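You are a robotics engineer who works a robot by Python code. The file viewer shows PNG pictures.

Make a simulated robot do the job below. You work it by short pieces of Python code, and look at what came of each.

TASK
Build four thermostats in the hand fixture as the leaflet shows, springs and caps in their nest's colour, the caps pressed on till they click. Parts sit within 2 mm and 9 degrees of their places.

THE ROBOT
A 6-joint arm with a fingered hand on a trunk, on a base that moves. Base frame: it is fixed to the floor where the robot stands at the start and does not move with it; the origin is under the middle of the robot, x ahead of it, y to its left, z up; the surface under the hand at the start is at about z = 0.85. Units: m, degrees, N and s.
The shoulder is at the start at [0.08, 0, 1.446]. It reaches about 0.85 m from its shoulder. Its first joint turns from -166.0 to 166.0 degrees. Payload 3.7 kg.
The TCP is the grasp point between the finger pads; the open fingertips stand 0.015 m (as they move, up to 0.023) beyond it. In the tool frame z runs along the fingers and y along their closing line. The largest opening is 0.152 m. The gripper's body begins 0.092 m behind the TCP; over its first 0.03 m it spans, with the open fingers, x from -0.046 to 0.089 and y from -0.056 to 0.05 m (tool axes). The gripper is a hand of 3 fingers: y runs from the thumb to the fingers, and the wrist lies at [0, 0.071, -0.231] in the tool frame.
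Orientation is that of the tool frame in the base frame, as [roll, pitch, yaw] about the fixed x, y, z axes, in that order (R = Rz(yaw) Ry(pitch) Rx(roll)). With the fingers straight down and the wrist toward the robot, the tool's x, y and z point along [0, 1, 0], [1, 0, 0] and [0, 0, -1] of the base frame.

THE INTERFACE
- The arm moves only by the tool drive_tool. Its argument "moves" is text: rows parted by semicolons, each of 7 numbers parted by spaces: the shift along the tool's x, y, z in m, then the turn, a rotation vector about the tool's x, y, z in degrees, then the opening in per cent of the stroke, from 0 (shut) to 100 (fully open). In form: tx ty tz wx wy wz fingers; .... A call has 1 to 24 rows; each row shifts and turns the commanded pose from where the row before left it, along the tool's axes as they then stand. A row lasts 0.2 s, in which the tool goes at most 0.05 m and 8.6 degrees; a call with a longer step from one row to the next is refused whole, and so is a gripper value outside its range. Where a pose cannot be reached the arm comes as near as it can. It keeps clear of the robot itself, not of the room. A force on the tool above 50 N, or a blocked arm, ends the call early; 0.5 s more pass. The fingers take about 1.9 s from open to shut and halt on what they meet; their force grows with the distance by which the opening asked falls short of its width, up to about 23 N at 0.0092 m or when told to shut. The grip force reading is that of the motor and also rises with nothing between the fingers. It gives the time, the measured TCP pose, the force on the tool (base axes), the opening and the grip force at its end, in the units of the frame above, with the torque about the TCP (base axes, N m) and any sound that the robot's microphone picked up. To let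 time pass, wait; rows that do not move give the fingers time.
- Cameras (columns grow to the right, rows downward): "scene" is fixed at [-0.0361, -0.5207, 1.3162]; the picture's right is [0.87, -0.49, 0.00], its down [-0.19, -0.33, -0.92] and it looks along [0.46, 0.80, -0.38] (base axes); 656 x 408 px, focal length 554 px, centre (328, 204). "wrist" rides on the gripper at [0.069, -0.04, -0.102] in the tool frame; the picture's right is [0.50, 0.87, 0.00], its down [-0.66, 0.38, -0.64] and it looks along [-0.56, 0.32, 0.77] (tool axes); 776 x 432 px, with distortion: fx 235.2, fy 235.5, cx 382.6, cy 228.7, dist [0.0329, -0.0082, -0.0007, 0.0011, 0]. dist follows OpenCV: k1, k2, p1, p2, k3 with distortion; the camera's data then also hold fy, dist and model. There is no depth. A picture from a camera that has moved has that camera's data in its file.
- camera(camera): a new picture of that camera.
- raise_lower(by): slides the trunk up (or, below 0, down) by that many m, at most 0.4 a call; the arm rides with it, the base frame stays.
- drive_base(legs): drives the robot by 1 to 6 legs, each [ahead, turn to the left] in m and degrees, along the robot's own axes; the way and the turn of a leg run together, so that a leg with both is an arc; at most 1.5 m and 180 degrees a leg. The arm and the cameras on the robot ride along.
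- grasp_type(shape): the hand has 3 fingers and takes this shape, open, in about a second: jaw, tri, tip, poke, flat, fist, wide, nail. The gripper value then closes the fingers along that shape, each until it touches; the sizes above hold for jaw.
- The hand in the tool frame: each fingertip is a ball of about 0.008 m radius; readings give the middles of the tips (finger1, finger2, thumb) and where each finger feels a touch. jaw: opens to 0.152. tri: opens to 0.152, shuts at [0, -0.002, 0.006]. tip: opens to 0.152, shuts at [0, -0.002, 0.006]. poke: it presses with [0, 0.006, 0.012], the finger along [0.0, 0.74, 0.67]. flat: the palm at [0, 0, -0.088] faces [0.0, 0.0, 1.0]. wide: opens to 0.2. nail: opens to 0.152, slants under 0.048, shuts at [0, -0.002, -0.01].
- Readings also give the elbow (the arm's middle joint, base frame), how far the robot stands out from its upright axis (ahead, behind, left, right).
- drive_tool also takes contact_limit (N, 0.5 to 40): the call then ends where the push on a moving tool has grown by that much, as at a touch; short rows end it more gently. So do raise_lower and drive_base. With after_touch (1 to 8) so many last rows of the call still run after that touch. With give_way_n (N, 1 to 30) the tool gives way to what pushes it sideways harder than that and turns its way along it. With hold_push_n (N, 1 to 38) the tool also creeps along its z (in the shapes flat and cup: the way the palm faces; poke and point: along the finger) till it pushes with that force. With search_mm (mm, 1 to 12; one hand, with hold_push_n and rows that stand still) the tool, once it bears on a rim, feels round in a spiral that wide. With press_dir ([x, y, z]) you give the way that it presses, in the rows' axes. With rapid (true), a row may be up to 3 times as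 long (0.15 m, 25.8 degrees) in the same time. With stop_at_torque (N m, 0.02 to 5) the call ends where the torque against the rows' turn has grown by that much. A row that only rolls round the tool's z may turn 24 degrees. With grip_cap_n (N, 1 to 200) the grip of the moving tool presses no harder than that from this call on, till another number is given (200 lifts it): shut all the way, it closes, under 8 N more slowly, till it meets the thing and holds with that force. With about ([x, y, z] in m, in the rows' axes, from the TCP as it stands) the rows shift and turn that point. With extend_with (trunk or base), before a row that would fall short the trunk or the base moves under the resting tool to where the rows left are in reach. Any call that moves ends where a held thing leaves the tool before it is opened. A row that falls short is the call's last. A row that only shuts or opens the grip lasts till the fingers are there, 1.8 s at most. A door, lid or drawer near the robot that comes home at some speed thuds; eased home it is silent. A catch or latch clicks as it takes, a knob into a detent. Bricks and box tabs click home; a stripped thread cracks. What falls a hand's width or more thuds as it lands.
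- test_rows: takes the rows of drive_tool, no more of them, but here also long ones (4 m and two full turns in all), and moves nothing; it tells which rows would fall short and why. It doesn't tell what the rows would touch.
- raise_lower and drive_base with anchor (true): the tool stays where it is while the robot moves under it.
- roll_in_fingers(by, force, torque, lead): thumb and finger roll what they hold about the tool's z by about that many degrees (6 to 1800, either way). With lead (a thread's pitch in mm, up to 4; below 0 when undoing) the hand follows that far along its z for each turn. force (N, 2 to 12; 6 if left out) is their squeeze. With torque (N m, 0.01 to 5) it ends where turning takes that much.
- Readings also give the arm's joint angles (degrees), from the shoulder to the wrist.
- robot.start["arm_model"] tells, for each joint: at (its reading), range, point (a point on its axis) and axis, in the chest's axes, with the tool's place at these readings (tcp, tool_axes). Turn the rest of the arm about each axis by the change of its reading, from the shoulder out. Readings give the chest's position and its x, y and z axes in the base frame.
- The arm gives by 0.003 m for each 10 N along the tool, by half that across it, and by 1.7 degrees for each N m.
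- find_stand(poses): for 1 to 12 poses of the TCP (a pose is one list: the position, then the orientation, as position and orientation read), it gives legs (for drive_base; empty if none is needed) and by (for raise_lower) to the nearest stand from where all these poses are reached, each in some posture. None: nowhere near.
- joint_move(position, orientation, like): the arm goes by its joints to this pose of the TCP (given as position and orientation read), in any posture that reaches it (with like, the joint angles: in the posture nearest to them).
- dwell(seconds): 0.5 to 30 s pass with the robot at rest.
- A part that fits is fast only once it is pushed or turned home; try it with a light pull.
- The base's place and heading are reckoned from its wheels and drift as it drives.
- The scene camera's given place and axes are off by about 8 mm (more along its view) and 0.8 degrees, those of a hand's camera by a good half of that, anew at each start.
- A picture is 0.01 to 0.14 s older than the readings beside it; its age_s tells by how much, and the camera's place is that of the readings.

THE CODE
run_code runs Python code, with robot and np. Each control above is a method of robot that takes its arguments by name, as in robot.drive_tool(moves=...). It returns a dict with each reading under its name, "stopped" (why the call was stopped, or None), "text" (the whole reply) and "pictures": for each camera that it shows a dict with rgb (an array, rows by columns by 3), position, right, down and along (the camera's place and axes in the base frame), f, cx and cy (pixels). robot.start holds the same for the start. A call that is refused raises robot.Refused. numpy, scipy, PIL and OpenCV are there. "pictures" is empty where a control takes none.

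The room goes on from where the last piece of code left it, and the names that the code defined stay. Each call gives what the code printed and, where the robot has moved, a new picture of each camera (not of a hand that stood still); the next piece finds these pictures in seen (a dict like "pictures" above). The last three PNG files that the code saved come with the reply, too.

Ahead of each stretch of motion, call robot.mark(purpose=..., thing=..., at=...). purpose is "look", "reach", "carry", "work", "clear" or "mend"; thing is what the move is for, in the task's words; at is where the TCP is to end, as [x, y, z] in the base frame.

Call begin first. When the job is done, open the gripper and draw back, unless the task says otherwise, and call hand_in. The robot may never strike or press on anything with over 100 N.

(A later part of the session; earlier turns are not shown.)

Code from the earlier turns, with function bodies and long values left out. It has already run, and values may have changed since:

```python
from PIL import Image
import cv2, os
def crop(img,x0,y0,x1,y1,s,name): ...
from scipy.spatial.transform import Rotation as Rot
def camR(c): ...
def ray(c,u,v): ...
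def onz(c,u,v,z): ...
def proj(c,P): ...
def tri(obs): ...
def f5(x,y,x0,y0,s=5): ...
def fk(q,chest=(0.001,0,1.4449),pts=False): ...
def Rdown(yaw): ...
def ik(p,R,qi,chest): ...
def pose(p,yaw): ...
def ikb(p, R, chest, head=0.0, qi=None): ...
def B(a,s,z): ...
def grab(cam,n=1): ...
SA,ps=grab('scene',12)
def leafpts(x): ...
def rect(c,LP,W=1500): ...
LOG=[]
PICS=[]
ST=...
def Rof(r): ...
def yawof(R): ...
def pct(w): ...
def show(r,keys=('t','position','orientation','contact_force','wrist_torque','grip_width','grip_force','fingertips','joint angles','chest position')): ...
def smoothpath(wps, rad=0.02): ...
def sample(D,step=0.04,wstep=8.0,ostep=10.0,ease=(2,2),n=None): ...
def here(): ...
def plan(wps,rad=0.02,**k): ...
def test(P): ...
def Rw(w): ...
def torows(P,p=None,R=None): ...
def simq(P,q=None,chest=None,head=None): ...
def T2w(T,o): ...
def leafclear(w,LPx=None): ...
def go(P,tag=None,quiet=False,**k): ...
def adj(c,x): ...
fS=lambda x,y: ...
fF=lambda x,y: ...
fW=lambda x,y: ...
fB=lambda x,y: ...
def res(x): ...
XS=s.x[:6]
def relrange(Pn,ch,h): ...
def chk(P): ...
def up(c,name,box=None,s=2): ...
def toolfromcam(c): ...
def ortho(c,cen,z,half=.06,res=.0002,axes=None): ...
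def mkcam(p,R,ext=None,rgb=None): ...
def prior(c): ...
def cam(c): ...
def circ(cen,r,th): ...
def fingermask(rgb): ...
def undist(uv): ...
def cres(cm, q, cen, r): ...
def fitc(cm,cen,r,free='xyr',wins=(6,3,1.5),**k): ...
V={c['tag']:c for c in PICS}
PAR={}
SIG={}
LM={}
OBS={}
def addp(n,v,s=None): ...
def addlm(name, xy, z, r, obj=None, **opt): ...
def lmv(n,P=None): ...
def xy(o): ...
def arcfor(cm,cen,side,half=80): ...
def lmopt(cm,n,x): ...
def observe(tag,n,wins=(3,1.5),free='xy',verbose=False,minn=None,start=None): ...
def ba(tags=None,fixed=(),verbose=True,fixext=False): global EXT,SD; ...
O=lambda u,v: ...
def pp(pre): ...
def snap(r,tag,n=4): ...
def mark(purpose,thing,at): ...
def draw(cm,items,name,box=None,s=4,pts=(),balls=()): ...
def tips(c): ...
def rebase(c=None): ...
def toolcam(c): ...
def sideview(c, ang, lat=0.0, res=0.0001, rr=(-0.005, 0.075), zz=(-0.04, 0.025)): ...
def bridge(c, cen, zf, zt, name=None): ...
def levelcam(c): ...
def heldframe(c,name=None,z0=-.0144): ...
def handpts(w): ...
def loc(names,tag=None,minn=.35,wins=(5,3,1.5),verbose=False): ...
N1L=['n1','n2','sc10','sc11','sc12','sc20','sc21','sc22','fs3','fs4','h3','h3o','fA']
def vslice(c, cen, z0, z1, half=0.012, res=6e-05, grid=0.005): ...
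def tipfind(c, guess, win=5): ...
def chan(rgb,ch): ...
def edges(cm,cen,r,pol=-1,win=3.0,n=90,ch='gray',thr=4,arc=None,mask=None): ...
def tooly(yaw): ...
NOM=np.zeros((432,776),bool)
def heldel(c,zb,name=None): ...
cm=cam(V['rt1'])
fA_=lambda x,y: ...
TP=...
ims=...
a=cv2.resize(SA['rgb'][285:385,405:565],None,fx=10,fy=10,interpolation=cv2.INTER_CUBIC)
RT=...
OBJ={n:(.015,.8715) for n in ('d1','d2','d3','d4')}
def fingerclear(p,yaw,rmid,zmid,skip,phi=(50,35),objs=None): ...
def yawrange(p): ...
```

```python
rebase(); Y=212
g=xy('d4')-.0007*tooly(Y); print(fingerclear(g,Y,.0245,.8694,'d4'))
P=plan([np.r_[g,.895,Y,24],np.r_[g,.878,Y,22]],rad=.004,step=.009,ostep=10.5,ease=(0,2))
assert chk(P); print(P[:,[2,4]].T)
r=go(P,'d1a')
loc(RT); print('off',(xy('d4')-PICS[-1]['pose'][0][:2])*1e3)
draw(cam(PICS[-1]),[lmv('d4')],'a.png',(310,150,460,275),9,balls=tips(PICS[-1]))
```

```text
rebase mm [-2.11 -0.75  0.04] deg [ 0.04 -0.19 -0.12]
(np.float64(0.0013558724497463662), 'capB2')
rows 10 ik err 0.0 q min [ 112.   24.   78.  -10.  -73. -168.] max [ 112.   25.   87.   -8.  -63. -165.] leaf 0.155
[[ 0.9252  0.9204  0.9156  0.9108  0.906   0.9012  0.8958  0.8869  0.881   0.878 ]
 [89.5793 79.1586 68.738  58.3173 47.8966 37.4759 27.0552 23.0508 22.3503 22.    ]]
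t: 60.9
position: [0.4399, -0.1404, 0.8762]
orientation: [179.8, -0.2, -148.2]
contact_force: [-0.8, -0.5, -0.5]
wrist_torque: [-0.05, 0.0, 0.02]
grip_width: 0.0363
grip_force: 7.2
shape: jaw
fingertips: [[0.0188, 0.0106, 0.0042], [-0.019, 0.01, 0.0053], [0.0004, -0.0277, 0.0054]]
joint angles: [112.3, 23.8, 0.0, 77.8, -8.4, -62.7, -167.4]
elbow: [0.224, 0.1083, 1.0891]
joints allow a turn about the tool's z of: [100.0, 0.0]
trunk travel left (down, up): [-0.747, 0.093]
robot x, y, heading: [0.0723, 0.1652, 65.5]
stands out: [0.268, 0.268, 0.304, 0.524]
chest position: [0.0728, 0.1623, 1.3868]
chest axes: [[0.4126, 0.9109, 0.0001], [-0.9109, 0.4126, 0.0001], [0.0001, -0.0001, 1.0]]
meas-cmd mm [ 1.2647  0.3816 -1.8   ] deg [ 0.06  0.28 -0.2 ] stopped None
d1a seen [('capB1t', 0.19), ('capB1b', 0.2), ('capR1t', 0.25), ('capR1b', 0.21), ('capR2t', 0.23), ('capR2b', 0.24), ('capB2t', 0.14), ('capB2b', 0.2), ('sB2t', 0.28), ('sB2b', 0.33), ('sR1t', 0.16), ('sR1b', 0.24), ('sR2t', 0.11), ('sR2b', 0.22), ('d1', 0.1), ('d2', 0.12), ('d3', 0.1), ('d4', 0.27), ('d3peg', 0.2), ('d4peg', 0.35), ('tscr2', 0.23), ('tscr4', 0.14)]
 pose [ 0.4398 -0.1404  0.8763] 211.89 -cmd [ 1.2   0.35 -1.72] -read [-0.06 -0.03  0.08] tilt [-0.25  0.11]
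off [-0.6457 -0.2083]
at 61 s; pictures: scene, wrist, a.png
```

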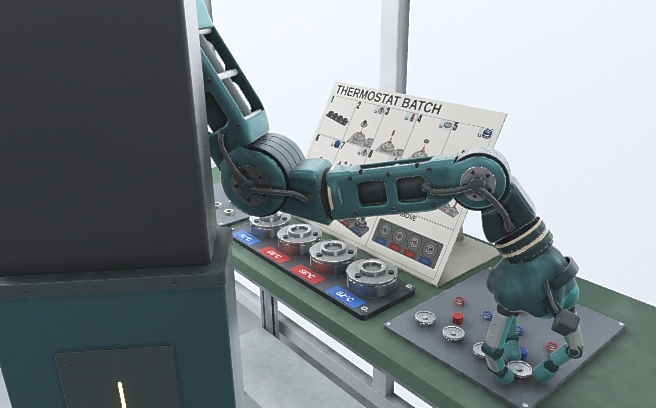

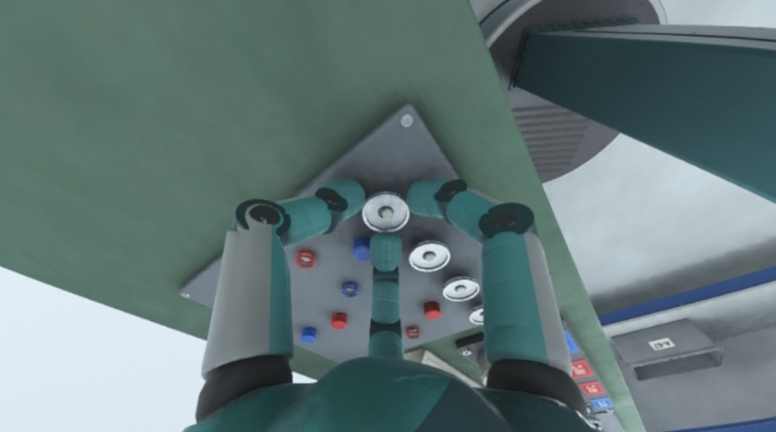

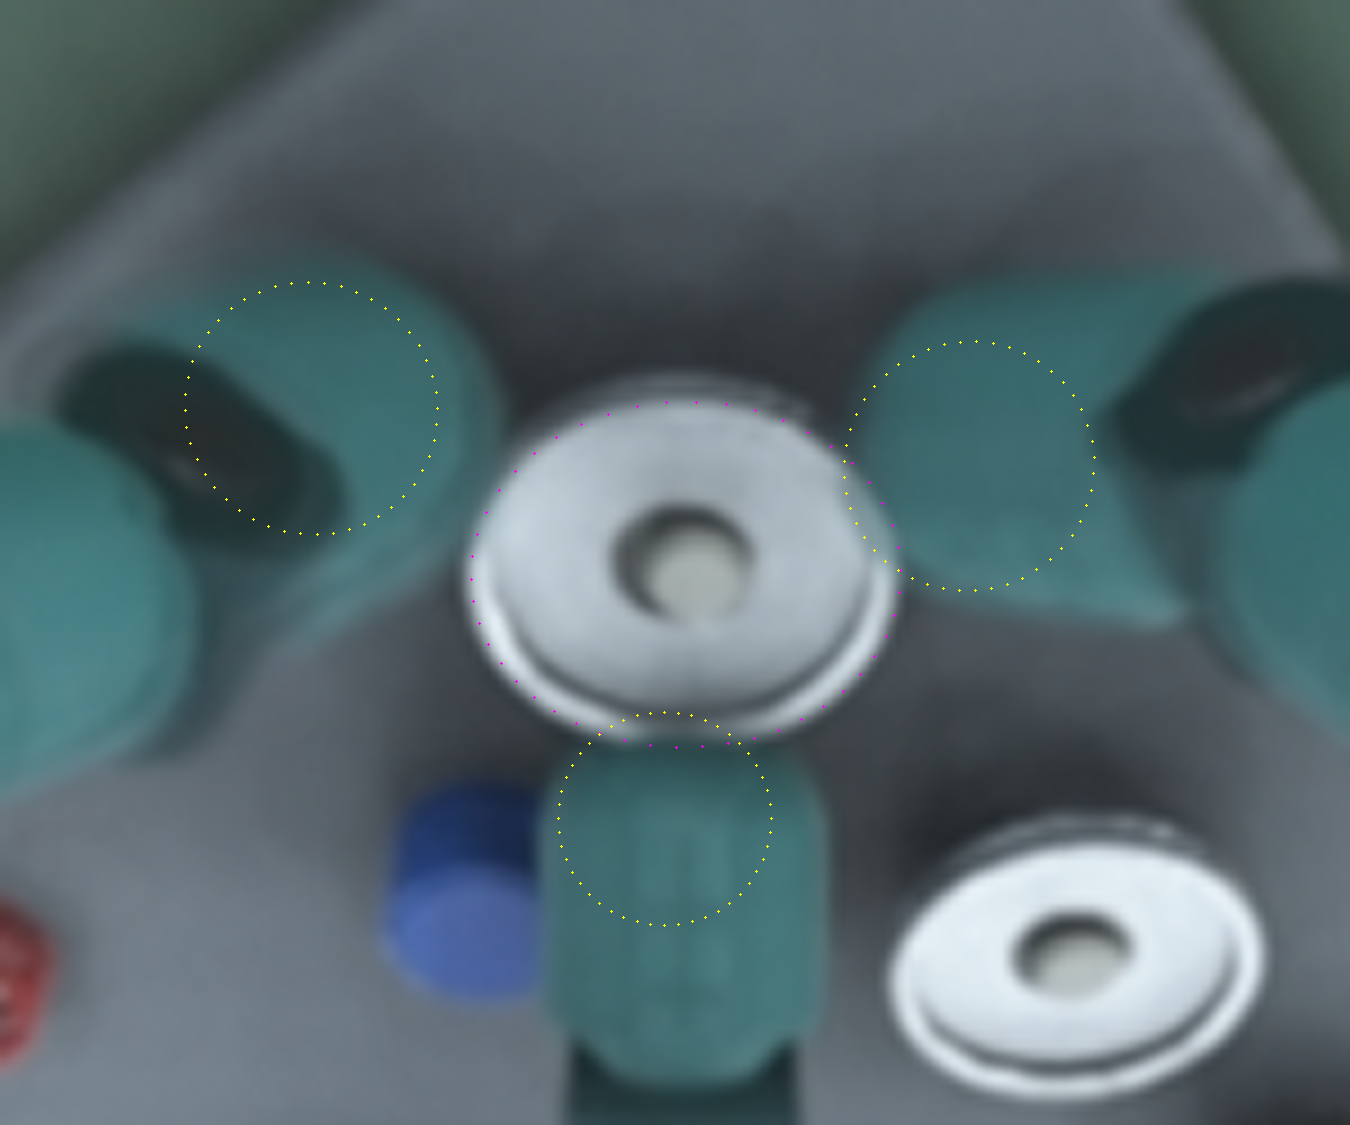

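```python
r=robot.dwell(seconds=0.5); print(r['text']); ST['r']=r
c=snap(r,'d1b'); OBS.pop(('d1a','d4'),None)
RT=[n for n in RT if n!='d4']
loc(RT); cm=cam(c)
x,E,e=fitc(cm,lmv('d4')[:3],PAR['r.disc'],free='xy',wins=(3,1.5),thr=8,n=60,arc=arcfor(cm,xy('d4'),'far',100)); print(x,(x[:2]-xy('d4'))*1e3,(x[:2]-c['pose'][0][:2])*1e3)
draw(cm,[x],'a.png',(310,150,460,275),9,balls=tips(c))
```

```text
t: 61.9
position: [0.44, -0.1404, 0.8764]
orientation: [179.8, -0.2, -148.2]
contact_force: [1.3, 0.6, -0.3]
mean force: [0.02, 0.17, -0.04]
wrist_torque: [-0.01, 0.01, 0.0]
grip_width: 0.0334
grip_force: 0.0
shape: jaw
fingertips: [[0.022, 0.0131, 0.0059], [-0.0216, 0.0133, 0.0061], [-0.0001, -0.0261, 0.0055]]
joint angles: [112.3, 23.8, 0.0, 77.9, -8.4, -62.7, -167.4]
elbow: [0.224, 0.1083, 1.0891]
trunk travel left (down, up): [-0.747, 0.093]
robot x, y, heading: [0.0723, 0.1652, 65.5]
stands out: [0.268, 0.268, 0.304, 0.522]
chest position: [0.0727, 0.1623, 1.3868]
chest axes: [[0.4126, 0.9109, 0.0], [-0.9109, 0.4126, 0.0], [0.0, 0.0, 1.0]]
d1b seen [('capB1t', 0.23), ('capB1b', 0.22), ('capR1t', 0.21), ('capR1b', 0.24), ('capR2t', 0.2), ('capR2b', 0.28), ('capB2t', 0.17), ('capB2b', 0.28), ('sB2t', 0.27), ('sB2b', 0.28), ('sR1t', 0.12), ('sR1b', 0.21), ('sR2t', 0.13), ('sR2b', 0.15), ('d1', 0.05), ('d2', 0.12), ('d3', 0.09), ('d2peg', 0.13), ('d3peg', 0.13), ('d4peg', 0.39), ('tscr2', 0.17), ('tscr4', 0.17)]
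 pose [ 0.4402 -0.1407  0.8764] 211.89 -cmd [ 1.54  0.07 -1.61] -read [ 0.17 -0.31 -0.01] tilt [-0.25  0.09]
[ 0.4396 -0.1409  0.871   0.0147] [ 0.7909 -0.3702] [-0.5924 -0.1963]
at 62 s; pictures: scene, wrist, a.png
```

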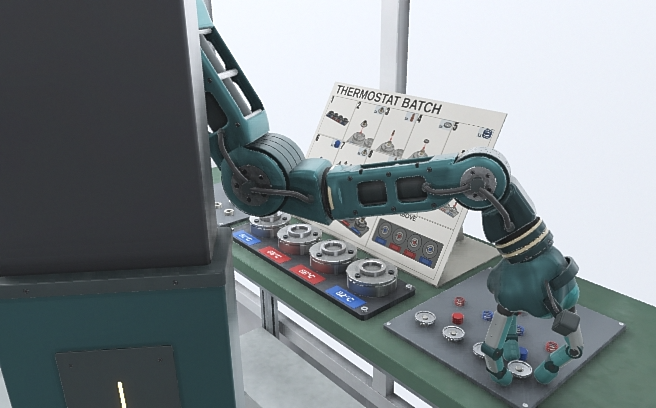

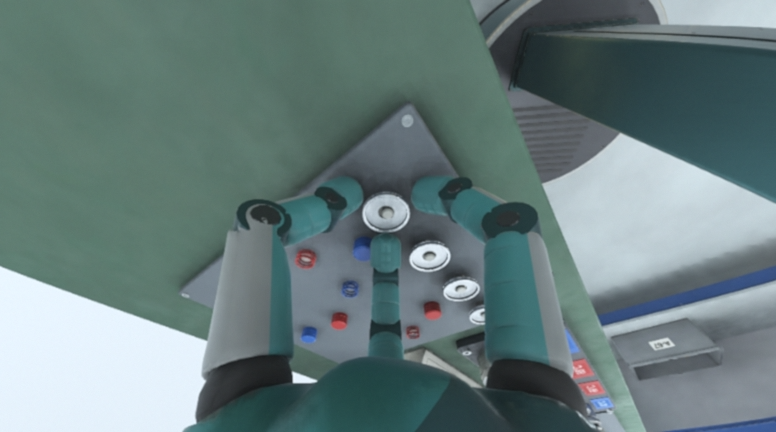

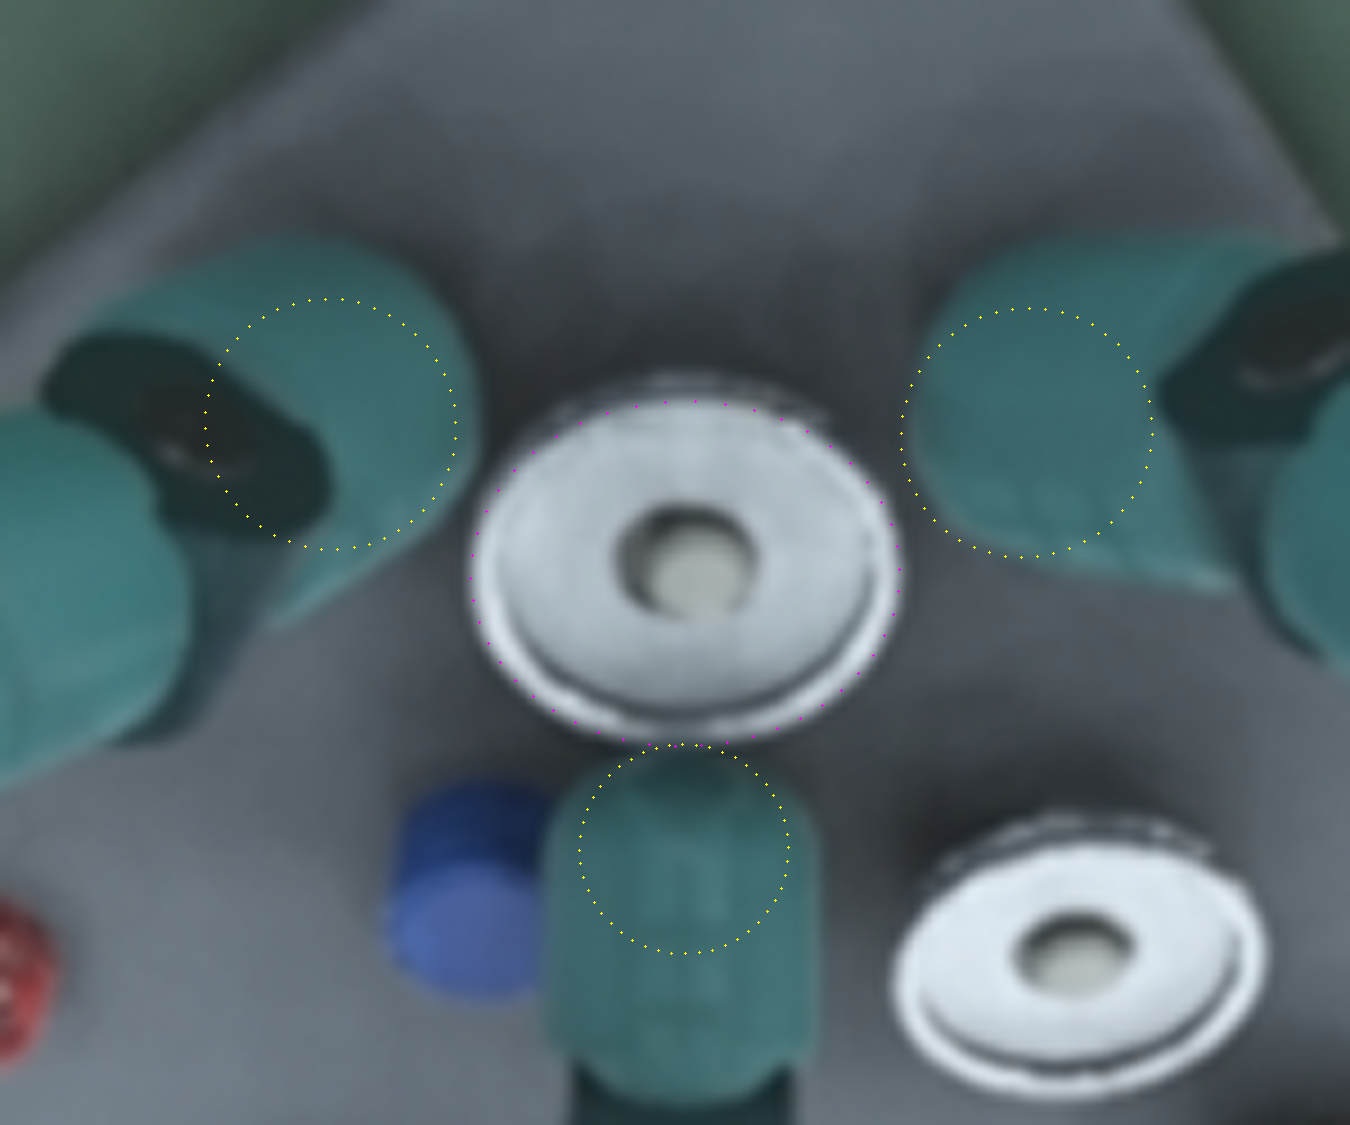

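```python
def quant(P):
    # no change of the opening by less than 3.3 mm from row to row
    P=P.copy(); o=P[:,4].copy(); last=ST['o']; fin=o[-1]
    for i in range(len(P)):
        v=o[i]
        if abs(v-fin)<2.2: v=fin
        if abs(v-last)<2.2: v=last
        P[i,4]=last=v
    return P
def plan(wps,rad=0.02,**k): return quant(sample(smoothpath([here()]+list(wps),rad),**k))
rebase(); g=x[:2]-.0005*tooly(212)
r=go(np.array([np.r_[g,.8754,212,22],np.r_[g,.8754,212,0]]),'d1c',grip_cap_n=7.5)
def helddisc(c,z,name=None):
    cm=levelcam(c)
    x,E,e=fitc(cm,np.array([0,0,z]),PAR['r.disc'],free='xy',wins=(3,1.5),thr=8,n=70,arc=arcfor(cm,[0,0],'far',110),mask=NOM)
    h,E2,e2=fitc(cm,np.array([0,0,z-.003]),.0048,free='xyr',wins=(3,1.5),thr=5,n=40,pol=1,mask=NOM)
    print(c['tag'],'rim',(x*1e3).round(2),len(E),round(e,2),'hole',None if h is None else (h*1e3).round(2),len(E2),round(e2,2))
    if name: draw(cm,[x]+([] if h is None else [h]),name,(335,170,435,255),12,pts=[E,E2])
    return x,h
loc(RT); ZD=PAR['z.disc']-PICS[-1]['pose'][0][2]; helddisc(PICS[-1],ZD,'a.png')
```

```text
rebase mm [ 1.54  0.07 -1.61] deg [ 0.09  0.25 -0.11]
t: 62.9
position: [0.4387, -0.1414, 0.8755]
orientation: [179.8, -0.2, -148.2]
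contact_force: [0.4, -0.5, -0.1]
wrist_torque: [-0.03, 0.03, -0.01]
grip_width: 0.0248
grip_force: 6.9
shape: jaw
fingertips: [[0.0171, 0.0097, 0.0056], [-0.0182, 0.0095, 0.0063], [0.0, -0.0201, 0.0068]]
touch: [[0.0127, 0.0069, 0.0062], [-0.0133, 0.0069, 0.0064], [-0.0002, -0.0144, 0.0058]]
joint angles: [112.5, 23.9, 0.0, 77.6, -8.3, -62.5, -167.6]
elbow: [0.224, 0.1083, 1.0891]
joints allow a turn about the tool's z of: [100.0, 0.0]
trunk travel left (down, up): [-0.747, 0.093]
robot x, y, heading: [0.0723, 0.1652, 65.5]
stands out: [0.268, 0.268, 0.304, 0.519]
chest position: [0.0728, 0.1623, 1.3868]
chest axes: [[0.4126, 0.9109, 0.0], [-0.9109, 0.4126, 0.0001], [0.0001, -0.0001, 1.0]]
meas-cmd mm [-1.1447 -0.071   0.1   ] deg [ 0.06  0.28 -0.2 ] stopped None
d1c seen [('capB1t', 0.2), ('capB1b', 0.26), ('capR1t', 0.23), ('capR1b', 0.12), ('capR2t', 0.19), ('capR2b', 0.36), ('capB2t', 0.1), ('capB2b', 0.24), ('sB2t', 0.19), ('sB2b', 0.3), ('sR1t', 0.19), ('sR1b', 0.24), ('sR2t', 0.1), ('sR2b', 0.26), ('d2', 0.09), ('d3', 0.09), ('d2peg', 0.11), ('d3peg', 0.71), ('d4peg', 0.21), ('tscr2', 0.22), ('tscr4', 0.11)]
 pose [ 0.4396 -0.1418  0.8759] 211.88 -cmd [-0.25 -0.51  0.49] -read [ 0.89 -0.44  0.39] tilt [-0.21  0.1 ]
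d1c rim [-0.21  1.08 -4.88 14.67] 57 0.15 hole [-0.12  1.51 -7.88  5.01] 33 0.14
at 63 s; pictures: scene, wrist, a.png
```

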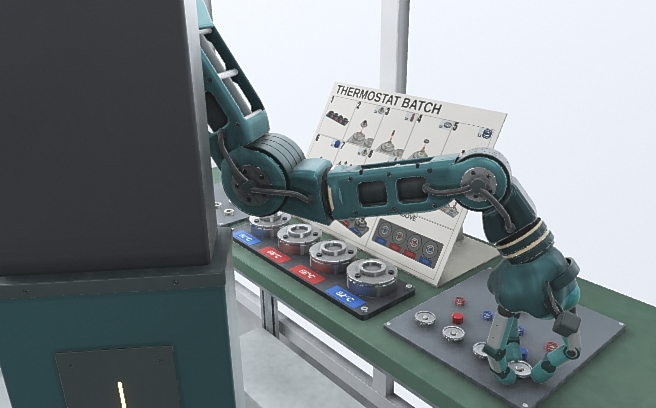

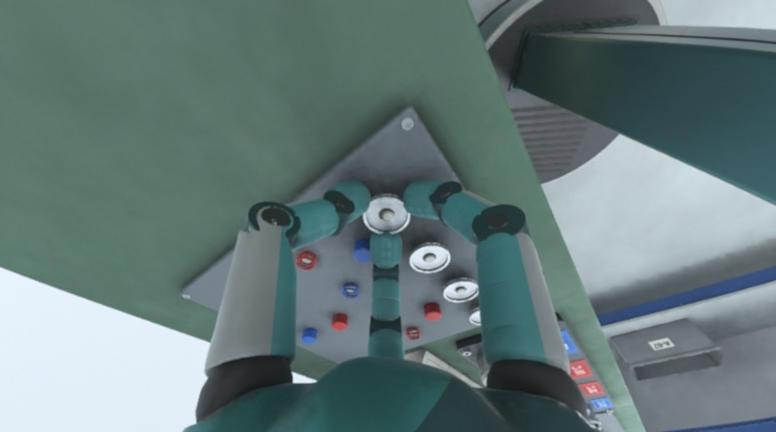

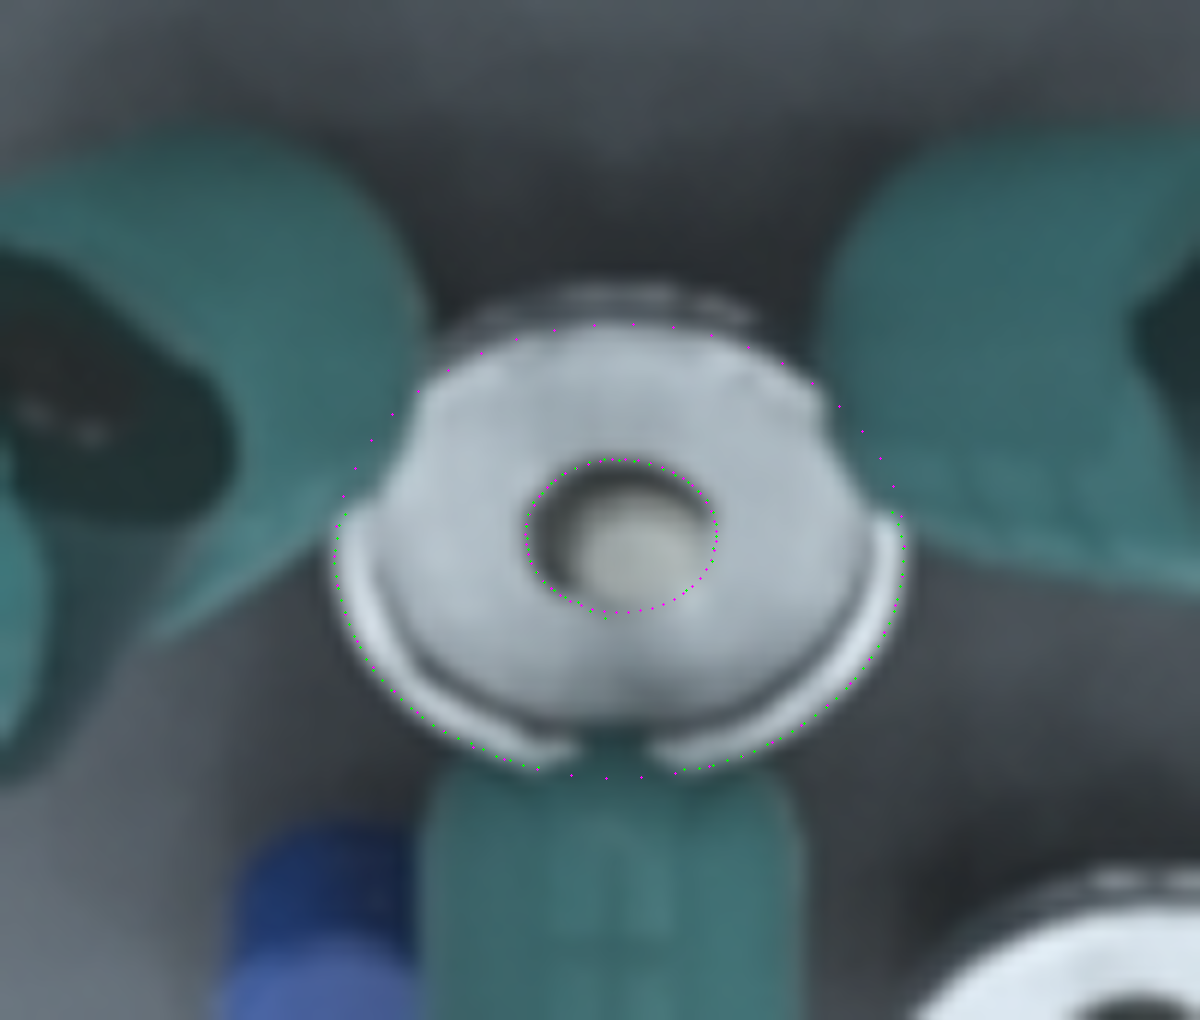

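```python
def rot2(v,a): a=np.radians(a); return np.array([[np.cos(a),-np.sin(a)],[np.sin(a),np.cos(a)]])@np.array(v[:2])
rebase(); w=here(); Y=236
g=xy('E1')-rot2([-.0002,.0011],Y-212)
P=plan([np.r_[w[:2],.892,212,0]],step=.006,ease=(1,0))
P2=sample(smoothpath([P[-1],np.r_[w[:2],.955,212,0],np.r_[B(.42,.15,.975),226,0],np.r_[g,.978,Y,0],np.r_[g,.9585,Y,0]],[.05,.1,.018]),step=.042,ease=(2,3))
P=np.vstack([P,P2]); assert chk(P)
mark('carry','valve disc',np.r_[g,.937])
r=go(P,'d1d')
N1L=['n1','n2','sc10','sc11','sc12','sc20','sc21','sc22','fs3','fs4','F1','h3o']
loc(N1L); x,h=helddisc(PICS[-1],ZD)
print('disc - pin',(PICS[-1]['pose'][0][:2]+x[:2]-xy('E1'))*1e3)
draw(cam(PICS[-1]),[lmv('F1'),lmv('E1p')],'a.png',(310,120,460,260),8)
```

```text
rebase mm [-0.25 -0.51  0.49] deg [ 0.1   0.21 -0.12]
rows 22 ik err 10.51 q min [  16.   -2.   78.  -45. -115. -169.] max [ 112.   25.  137.   -7.  -63. -122.] leaf 0.104
Traceback (most recent call last):
  File "code52", line 7, in <module>
    P=np.vstack([P,P2]); assert chk(P)
                                ~~~^^^
AssertionError
at 63 s; pictures: none, as the robot has not moved
```

```python
Y=258
g=xy('E1')-rot2([-.0002,.0011],Y-212)
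P=plan([np.r_[w[:2],.892,212,0]],step=.006,ease=(1,0))
P2=sample(smoothpath([P[-1],np.r_[w[:2],.955,212,0],np.r_[B(.425,.15,.972),238,0],np.r_[g,.975,Y,0],np.r_[g,.9585,Y,0]],[.05,.1,.016]),step=.042,ease=(2,3))
P=np.vstack([P,P2]); assert chk(P)
mark('carry','valve disc',np.r_[g,.937])
r=go(P,'d1d')
N1L=['n1','n2','sc10','sc11','sc12','sc20','sc21','sc22','fs3','fs4','F1','h3o']
loc(N1L); x,h=helddisc(PICS[-1],ZD)
print('disc - pin',(PICS[-1]['pose'][0][:2]+x[:2]-xy('E1'))*1e3)
draw(cam(PICS[-1]),[lmv('F1'),lmv('E1p')],'a.png',(310,120,460,260),8)
```

```text
rows 22 ik err 0.0 q min [  18.   -4.   78.  -35. -107. -170.] max [ 112.   25.  138.   -7.  -63. -137.] leaf 0.098
t: 67.8
position: [0.352, 0.4167, 0.9559]
orientation: [-179.6, -0.3, -102.0]
contact_force: [0.2, 0.7, -0.4]
wrist_torque: [0.02, -0.02, -0.01]
grip_width: 0.0248
grip_force: 7.7
shape: jaw
fingertips: [[0.0171, 0.0097, 0.0056], [-0.0182, 0.0095, 0.0063], [0.0, -0.0201, 0.0068]]
touch: [[0.0125, 0.0065, 0.0068], [-0.0135, 0.0072, 0.0064], [-0.0006, -0.0146, 0.0063]]
joint angles: [17.3, 1.0, 0.0, 128.5, -35.6, -103.8, -136.6]
elbow: [0.1294, 0.2656, 1.0478]
joints allow a turn about the tool's z of: [20.0, -40.0]
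trunk travel left (down, up): [-0.747, 0.093]
robot x, y, heading: [0.0723, 0.1652, 65.5]
stands out: [0.402, 0.268, 0.304, 0.304]
chest position: [0.0726, 0.1622, 1.3868]
chest axes: [[0.4126, 0.9109, 0.0001], [-0.9109, 0.4126, 0.0], [0.0, -0.0001, 1.0]]
meas-cmd mm [-3.97   0.566 -2.6  ] deg [-0.38 -0.33  0.  ] stopped None
d1d seen [('n1', 0.3), ('n2', 0.19), ('sc12', 0.2), ('sc20', 0.25), ('sc21', 0.19), ('F1', 0.21)]
 pose [0.3528 0.4169 0.9559] 258.09 -cmd [-3.16  0.79 -2.55] -read [0.81 0.22 0.05] tilt [ 0.39 -0.33]
d1d rim [-0.76  1.03 -4.88 14.67] 49 0.25 hole [-0.82  1.12 -7.88  4.83] 40 0.24
disc - pin [-3.018   1.1265]
at 68 s; pictures: scene, wrist, a.png
```

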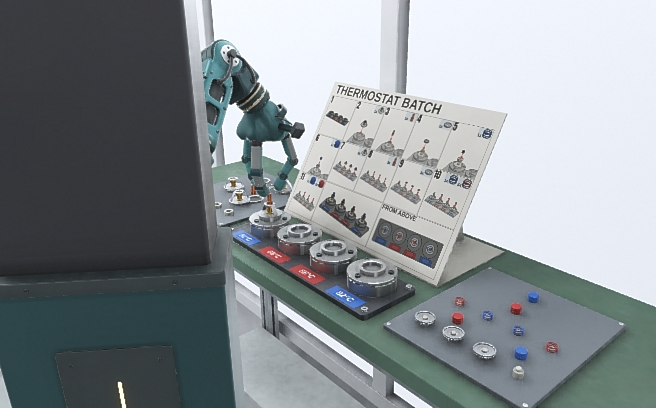

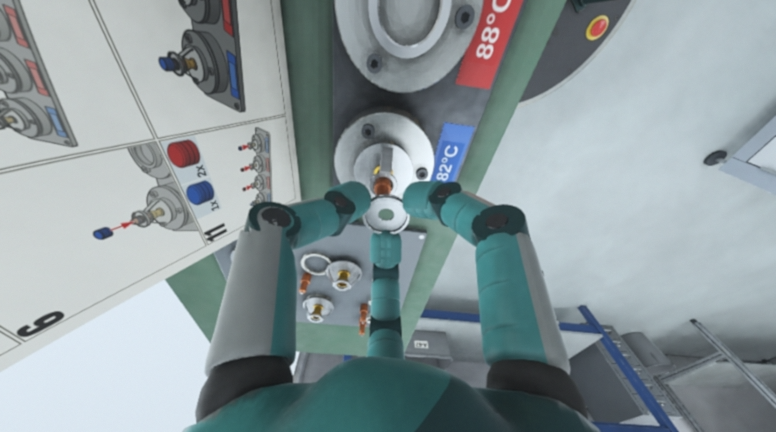

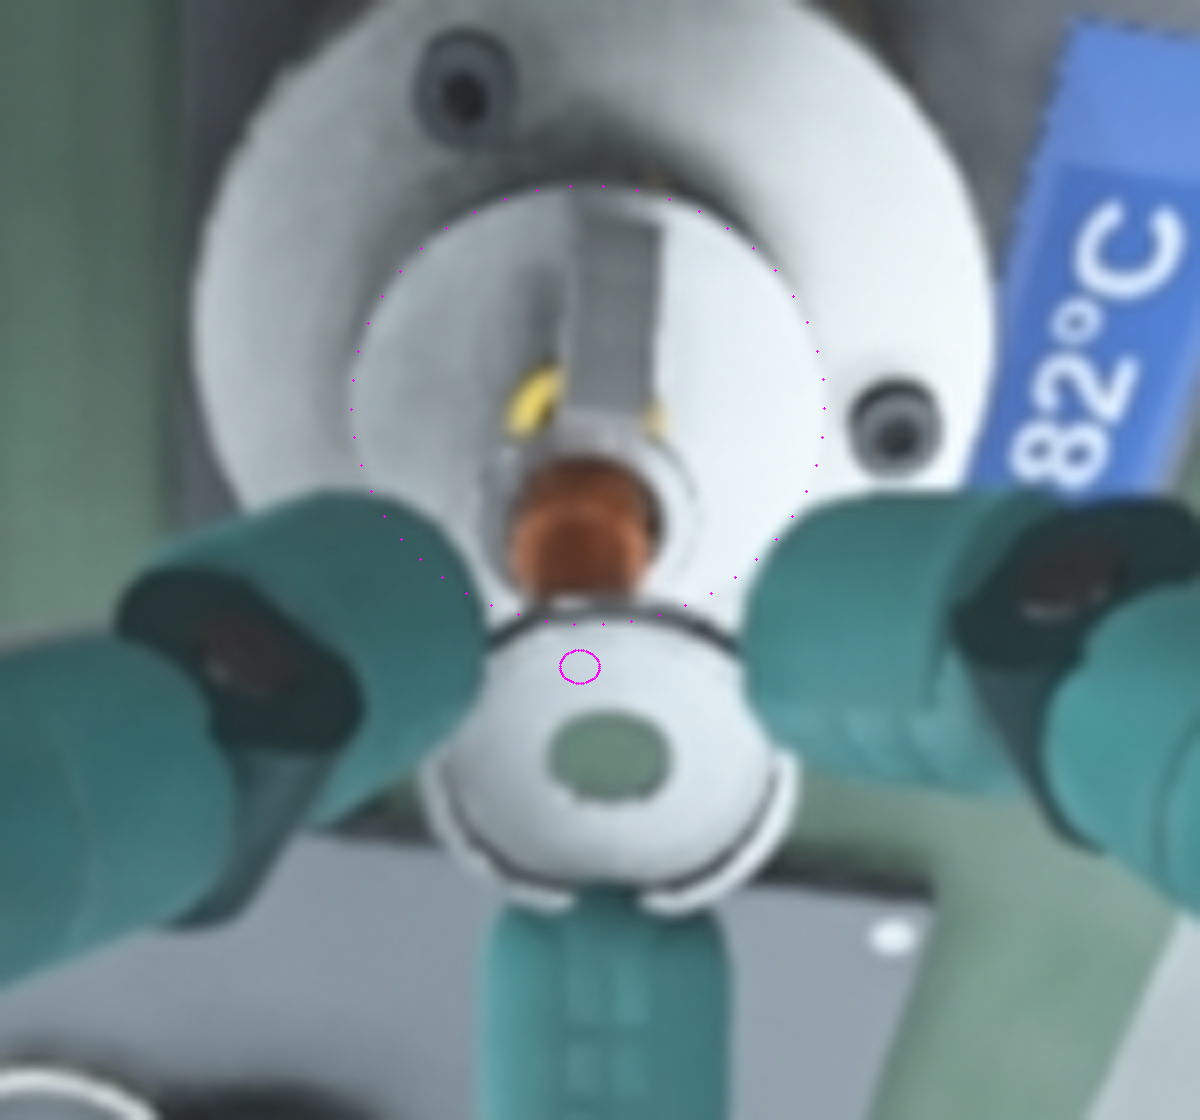

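```python
rebase(); hd=(x[:2]+h[:2])/2; g=xy('E1')-hd
P=np.array([np.r_[g*.6+ST['p'][:2]*.4,.954,Y,0],np.r_[g,.951,Y,0],np.r_[g,.9478,Y,0],np.r_[g,.9462,Y,0]])
r=go(P,'d1e',quiet=True)
loc(N1L); x,h=helddisc(PICS[-1],ZD)
print('disc - pin',(PICS[-1]['pose'][0][:2]+x[:2]-xy('E1'))*1e3, r['contact_force'])
draw(cam(PICS[-1]),[lmv('F1'),lmv('E1p')],'a.png',(335,160,435,250),12)
```

```text
rebase mm [-3.16  0.79 -2.55] deg [-0.33 -0.39  0.09]
meas-cmd mm [1.642  0.3462 0.7   ] deg [-0.  -0.  -0.1] stopped None
d1e seen [('n1', 0.33), ('n2', 0.27), ('sc12', 0.16), ('sc20', 0.14), ('sc21', 0.21), ('F1', 0.23)]
 pose [0.3569 0.4159 0.9465] 258.01 -cmd [1.01 0.1  0.35] -read [-0.63 -0.25 -0.35] tilt [-0.04 -0.03]
d1e rim [-0.8   0.98 -4.88 14.67] 52 0.2 hole [-0.86  1.26 -7.88  4.88] 35 0.31
disc - pin [0.9172 0.0592] [0.0, 0.1, 0.4]
at 69 s; pictures: scene, wrist, a.png
```

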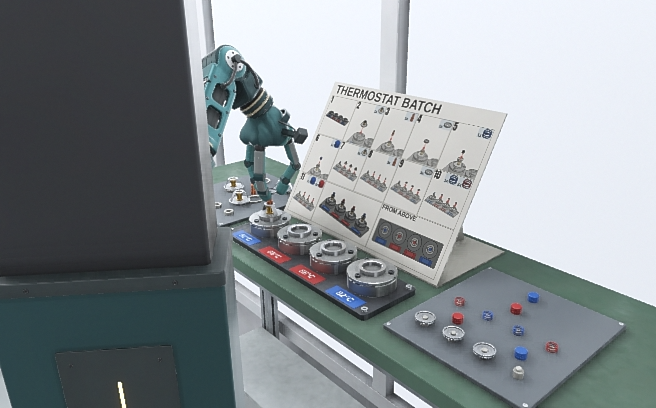

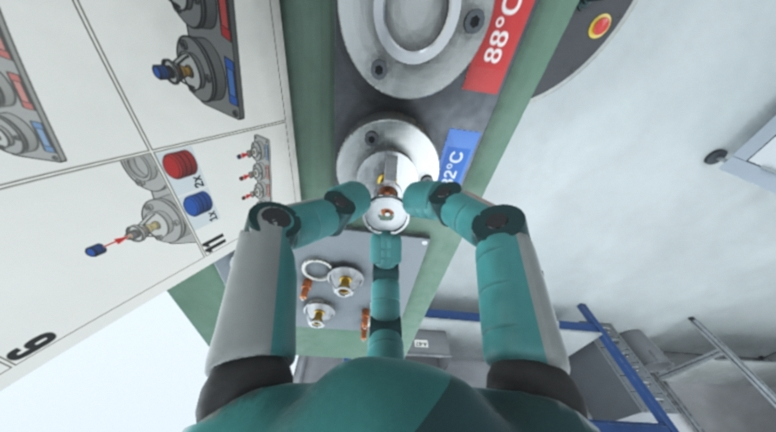

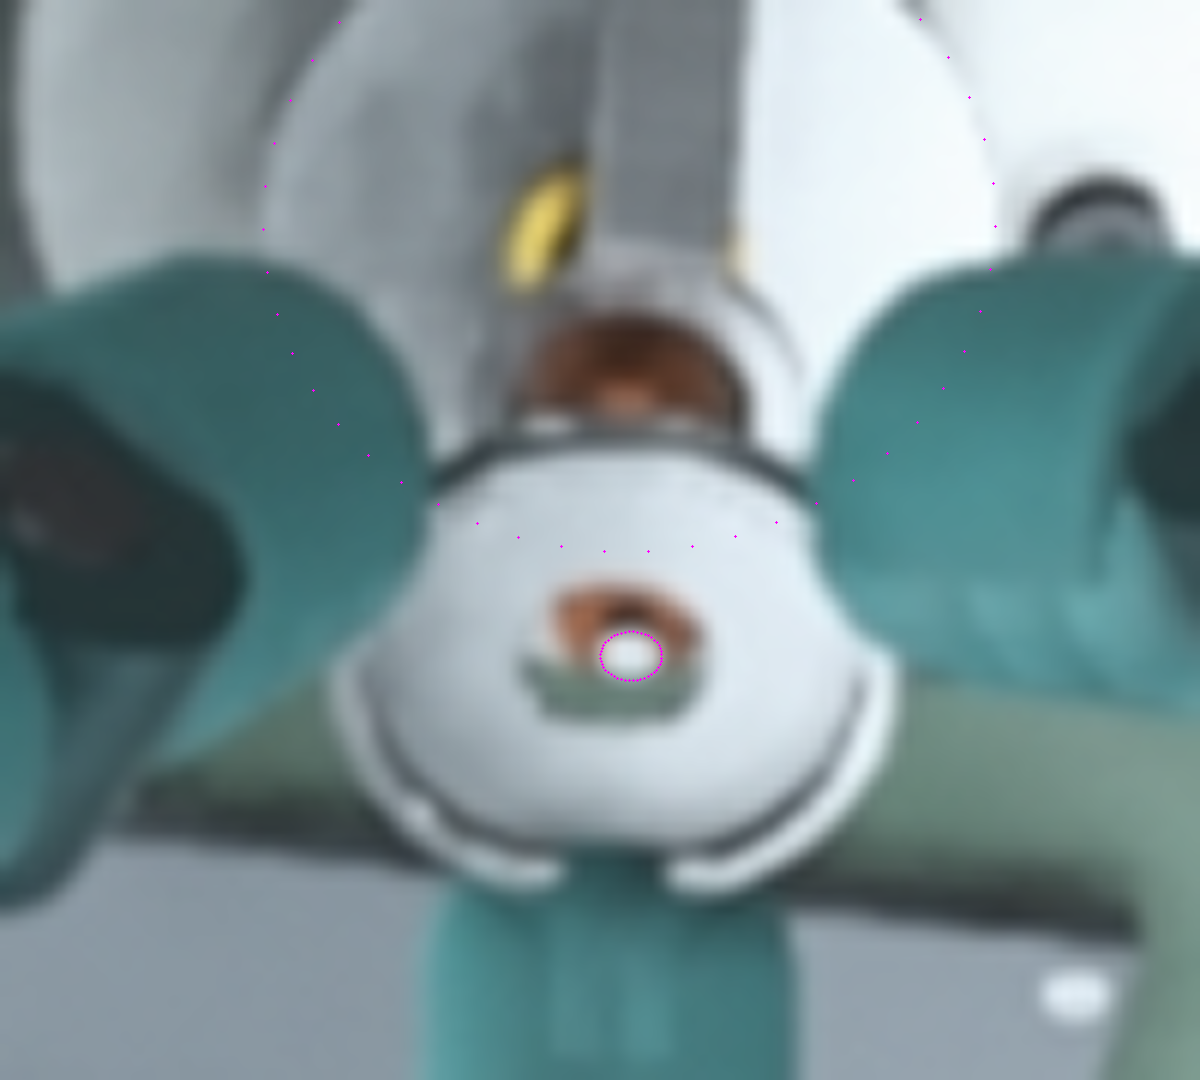

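```python
def rebase(c=None,gr=.3):
    c=c or PICS[-1]; p,R=c['pose']; rv=Rot.from_matrix(R@ST['R'].T).as_rotvec()
    print('rebase mm',((p-ST['p'])*1e3).round(2),'deg',np.degrees(rv).round(2)); ST['p']=p.copy(); ST['R']=Rot.from_rotvec(rv*gr).as_matrix()@ST['R']
def go(P,tag=None,quiet=False,**k):
    r=None
    for i in range(0,len(P),24):
        rows,p,R=torows(P[i:i+24]); r=robot.drive_tool(moves='; '.join(rows),**k)
        ST['r']=r; ST['o']=float(P[min(i+23,len(P)-1)][4]); LOG.append({a:b for a,b in r.items() if a!='pictures'})
        if r['stopped']:
            ST['p']=np.array(r['position'])
            ST['R']=R if np.ptp(P[:,3])<1e-6 else Rof(r)
            break
        ST['p'],ST['R']=p,R
    if not quiet: print('\n'.join(l for l in r['text'].split('\n') if not l.startswith(('elbow','trunk','robot x','stands','chest','joints allow','shape'))))
    else: print('t',r['t'],r['position'],'F',r['contact_force'],'w',r['grip_width'],r['grip_force'],'stopped',r['stopped'])
    if tag: snap(r,tag)
    return r
rebase(); g=xy('E1')-(x[:2]+h[:2])/2
zs=[.9458,.9445,.943,.9415,.9395,.937,.9345,.9325,.931,.930,.929,.928,.927,.926,.925,.924]
r=go(np.array([np.r_[g,z,Y,0] for z in zs]),'d1f',contact_limit=2.5)
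loc(N1L); x,h=helddisc(PICS[-1],ZD)
print('disc - pin',(PICS[-1]['pose'][0][:2]+x[:2]-xy('E1'))*1e3,'rim z',PICS[-1]['pose'][0][2]+ZD)
draw(cam(PICS[-1]),[lmv('F1'),lmv('E1p')],'a.png',(335,160,435,250),12)
```

```text
rebase mm [1.01 0.1  0.35] deg [-0.03  0.04  0.01]
t: 72.3
position: [0.3558, 0.4157, 0.9291]
orientation: [180.0, 0.0, -102.1]
contact_force: [0.8, 0.5, 1.9]
wrist_torque: [0.01, 0.02, 0.05]
grip_width: 0.0253
grip_force: 7.7
fingertips: [[0.018, 0.0106, 0.0058], [-0.0182, 0.0095, 0.0063], [0.0, -0.0201, 0.0068]]
touch: [[0.0119, 0.0074, 0.006], [-0.0128, 0.0066, 0.0059], [-0.0005, -0.0146, 0.0058]]
joint angles: [18.5, -1.1, 0.0, 124.5, -33.9, -98.4, -133.6]
stopped in row 14: the force on the tool changed by as much as was asked; the commanded pose now lies on the row's line, as far along as the tool got
d1f seen [('n1', 0.25), ('n2', 0.29), ('sc12', 0.12), ('sc20', 0.26), ('sc21', 0.23)]
 pose [0.3561 0.4154 0.9291] 258.01 -cmd [ 0.25 -0.27  0.02] -read [ 0.25 -0.27  0.02] tilt [-0.02 -0.02]
d1f rim [-1.4   1.52 -4.88 14.68] 46 0.2 hole [-1.33  1.79 -7.88  4.99] 31 0.18
disc - pin [-0.5273  0.1296] rim z 0.9242362556184743
at 72 s; pictures: scene, wrist, a.png
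```

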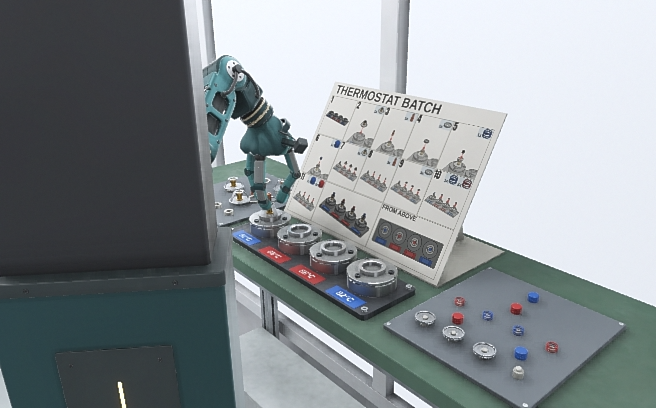

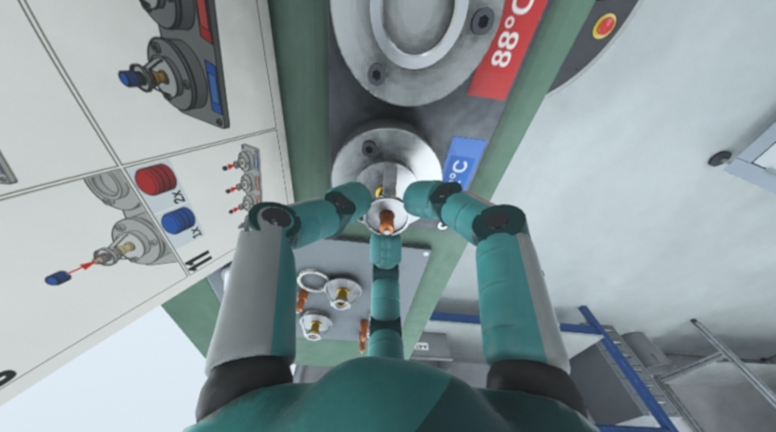

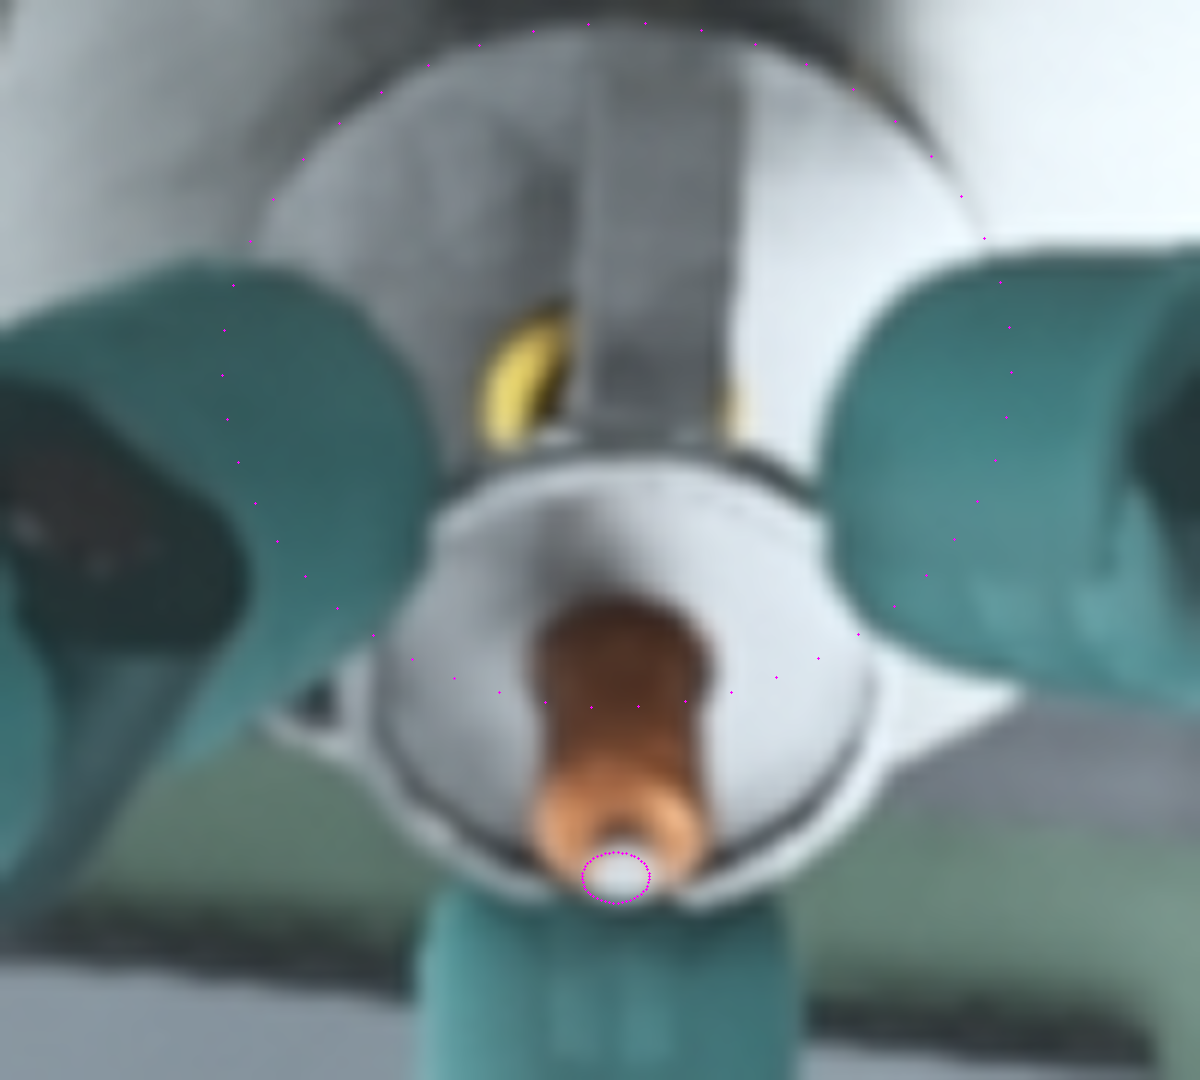

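```python
rebase(); w=here()
mark('clear','valve disc',w+[0,0,.035,0,0])
r=go(np.array([np.r_[w[:4],26]]),quiet=True)
lo,hi=yawrange(np.r_[xy('sB2'),.865]); print(lo,hi)
Y=212
P=plan([np.r_[w[:2],.972,256,26],np.r_[B(.425,.12,.972),240,62],np.r_[B(.44,-.08,.96),220,100],np.r_[xy('sB2'),.915,Y,100]],rad=[.025,.08,.06],step=.042,ease=(3,2))
assert chk(P); print(P[:,4].round(1))
mark('reach','blue spring',np.r_[xy('sB2'),.865])
r=go(P,quiet=True)
r=robot.grasp_type(shape='nail'); print(r['text']); ST['r']=r; c=snap(r,'s1a')
RT=[n for n in RT if n not in ('d4peg',)]
loc(RT)
```

```text
rebase mm [ 0.25 -0.27  0.02] deg [-0.02  0.02  0.01]
t 73.4 [0.3544, 0.4146, 0.9285] F [0.5, 0.2, -0.1] w 0.039 0.0 stopped None
142.24365850023142 222.24365850023142
rows 16 ik err 0.0 q min [  18.   -4.   82.  -35. -107. -165.] max [ 100.   27.  139.  -12.  -71. -135.] leaf 0.042
[ 26.   26.   30.7  37.4  44.2  50.9  57.9  65.1  72.7  80.6  88.5  95.2 100.  100.  100.  100. ]
t 77.1 [0.5096, -0.0793, 0.914] F [0.8, -0.5, 0.6] w 0.1505 0.1 stopped None
t: 78.0
position: [0.5098, -0.0793, 0.914]
orientation: [179.7, -0.2, -147.8]
contact_force: [0.5, 0.0, -0.3]
wrist_torque: [0.03, -0.01, -0.01]
grip_width: 0.1503
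grip_force: 0.2
shape: nail
fingertips: [[0.0727, 0.042, 0.0054], [-0.0727, 0.0417, 0.0063], [0.0002, -0.0839, 0.0059]]
joint angles: [100.3, 27.2, 0.0, 80.5, -15.5, -71.0, -156.7]
elbow: [0.2584, 0.1297, 1.0969]
trunk travel left (down, up): [-0.747, 0.093]
robot x, y, heading: [0.0723, 0.1652, 65.5]
stands out: [0.268, 0.268, 0.304, 0.581]
chest position: [0.0728, 0.1623, 1.3868]
chest axes: [[0.4126, 0.9109, 0.0], [-0.9109, 0.4126, 0.0001], [0.0001, -0.0001, 1.0]]
s1a seen [('capB1t', 0.21), ('capB1b', 0.24), ('capR1t', 0.19), ('capR1b', 0.24), ('capR2t', 0.11), ('capR2b', 0.28), ('capB2t', 0.32), ('capB2b', 0.27), ('sB1t', 0.19), ('sB1b', 0.53), ('sB2t', 0.19), ('sB2b', 0.41), ('sR1t', 0.21), ('sR1b', 0.16), ('sR2t', 0.15), ('sR2b', 0.3), ('d2', 0.14), ('d3', 0.12), ('d2peg', 0.26), ('d3peg', 0.53), ('fs1', 0.19)]
 pose [ 0.5107 -0.0784  0.9141] 212.17 -cmd [ 2.25 -1.76 -0.86] -read [0.94 0.89 0.14] tilt [-0.28  0.18]
at 78 s; pictures: scene, wrist
```

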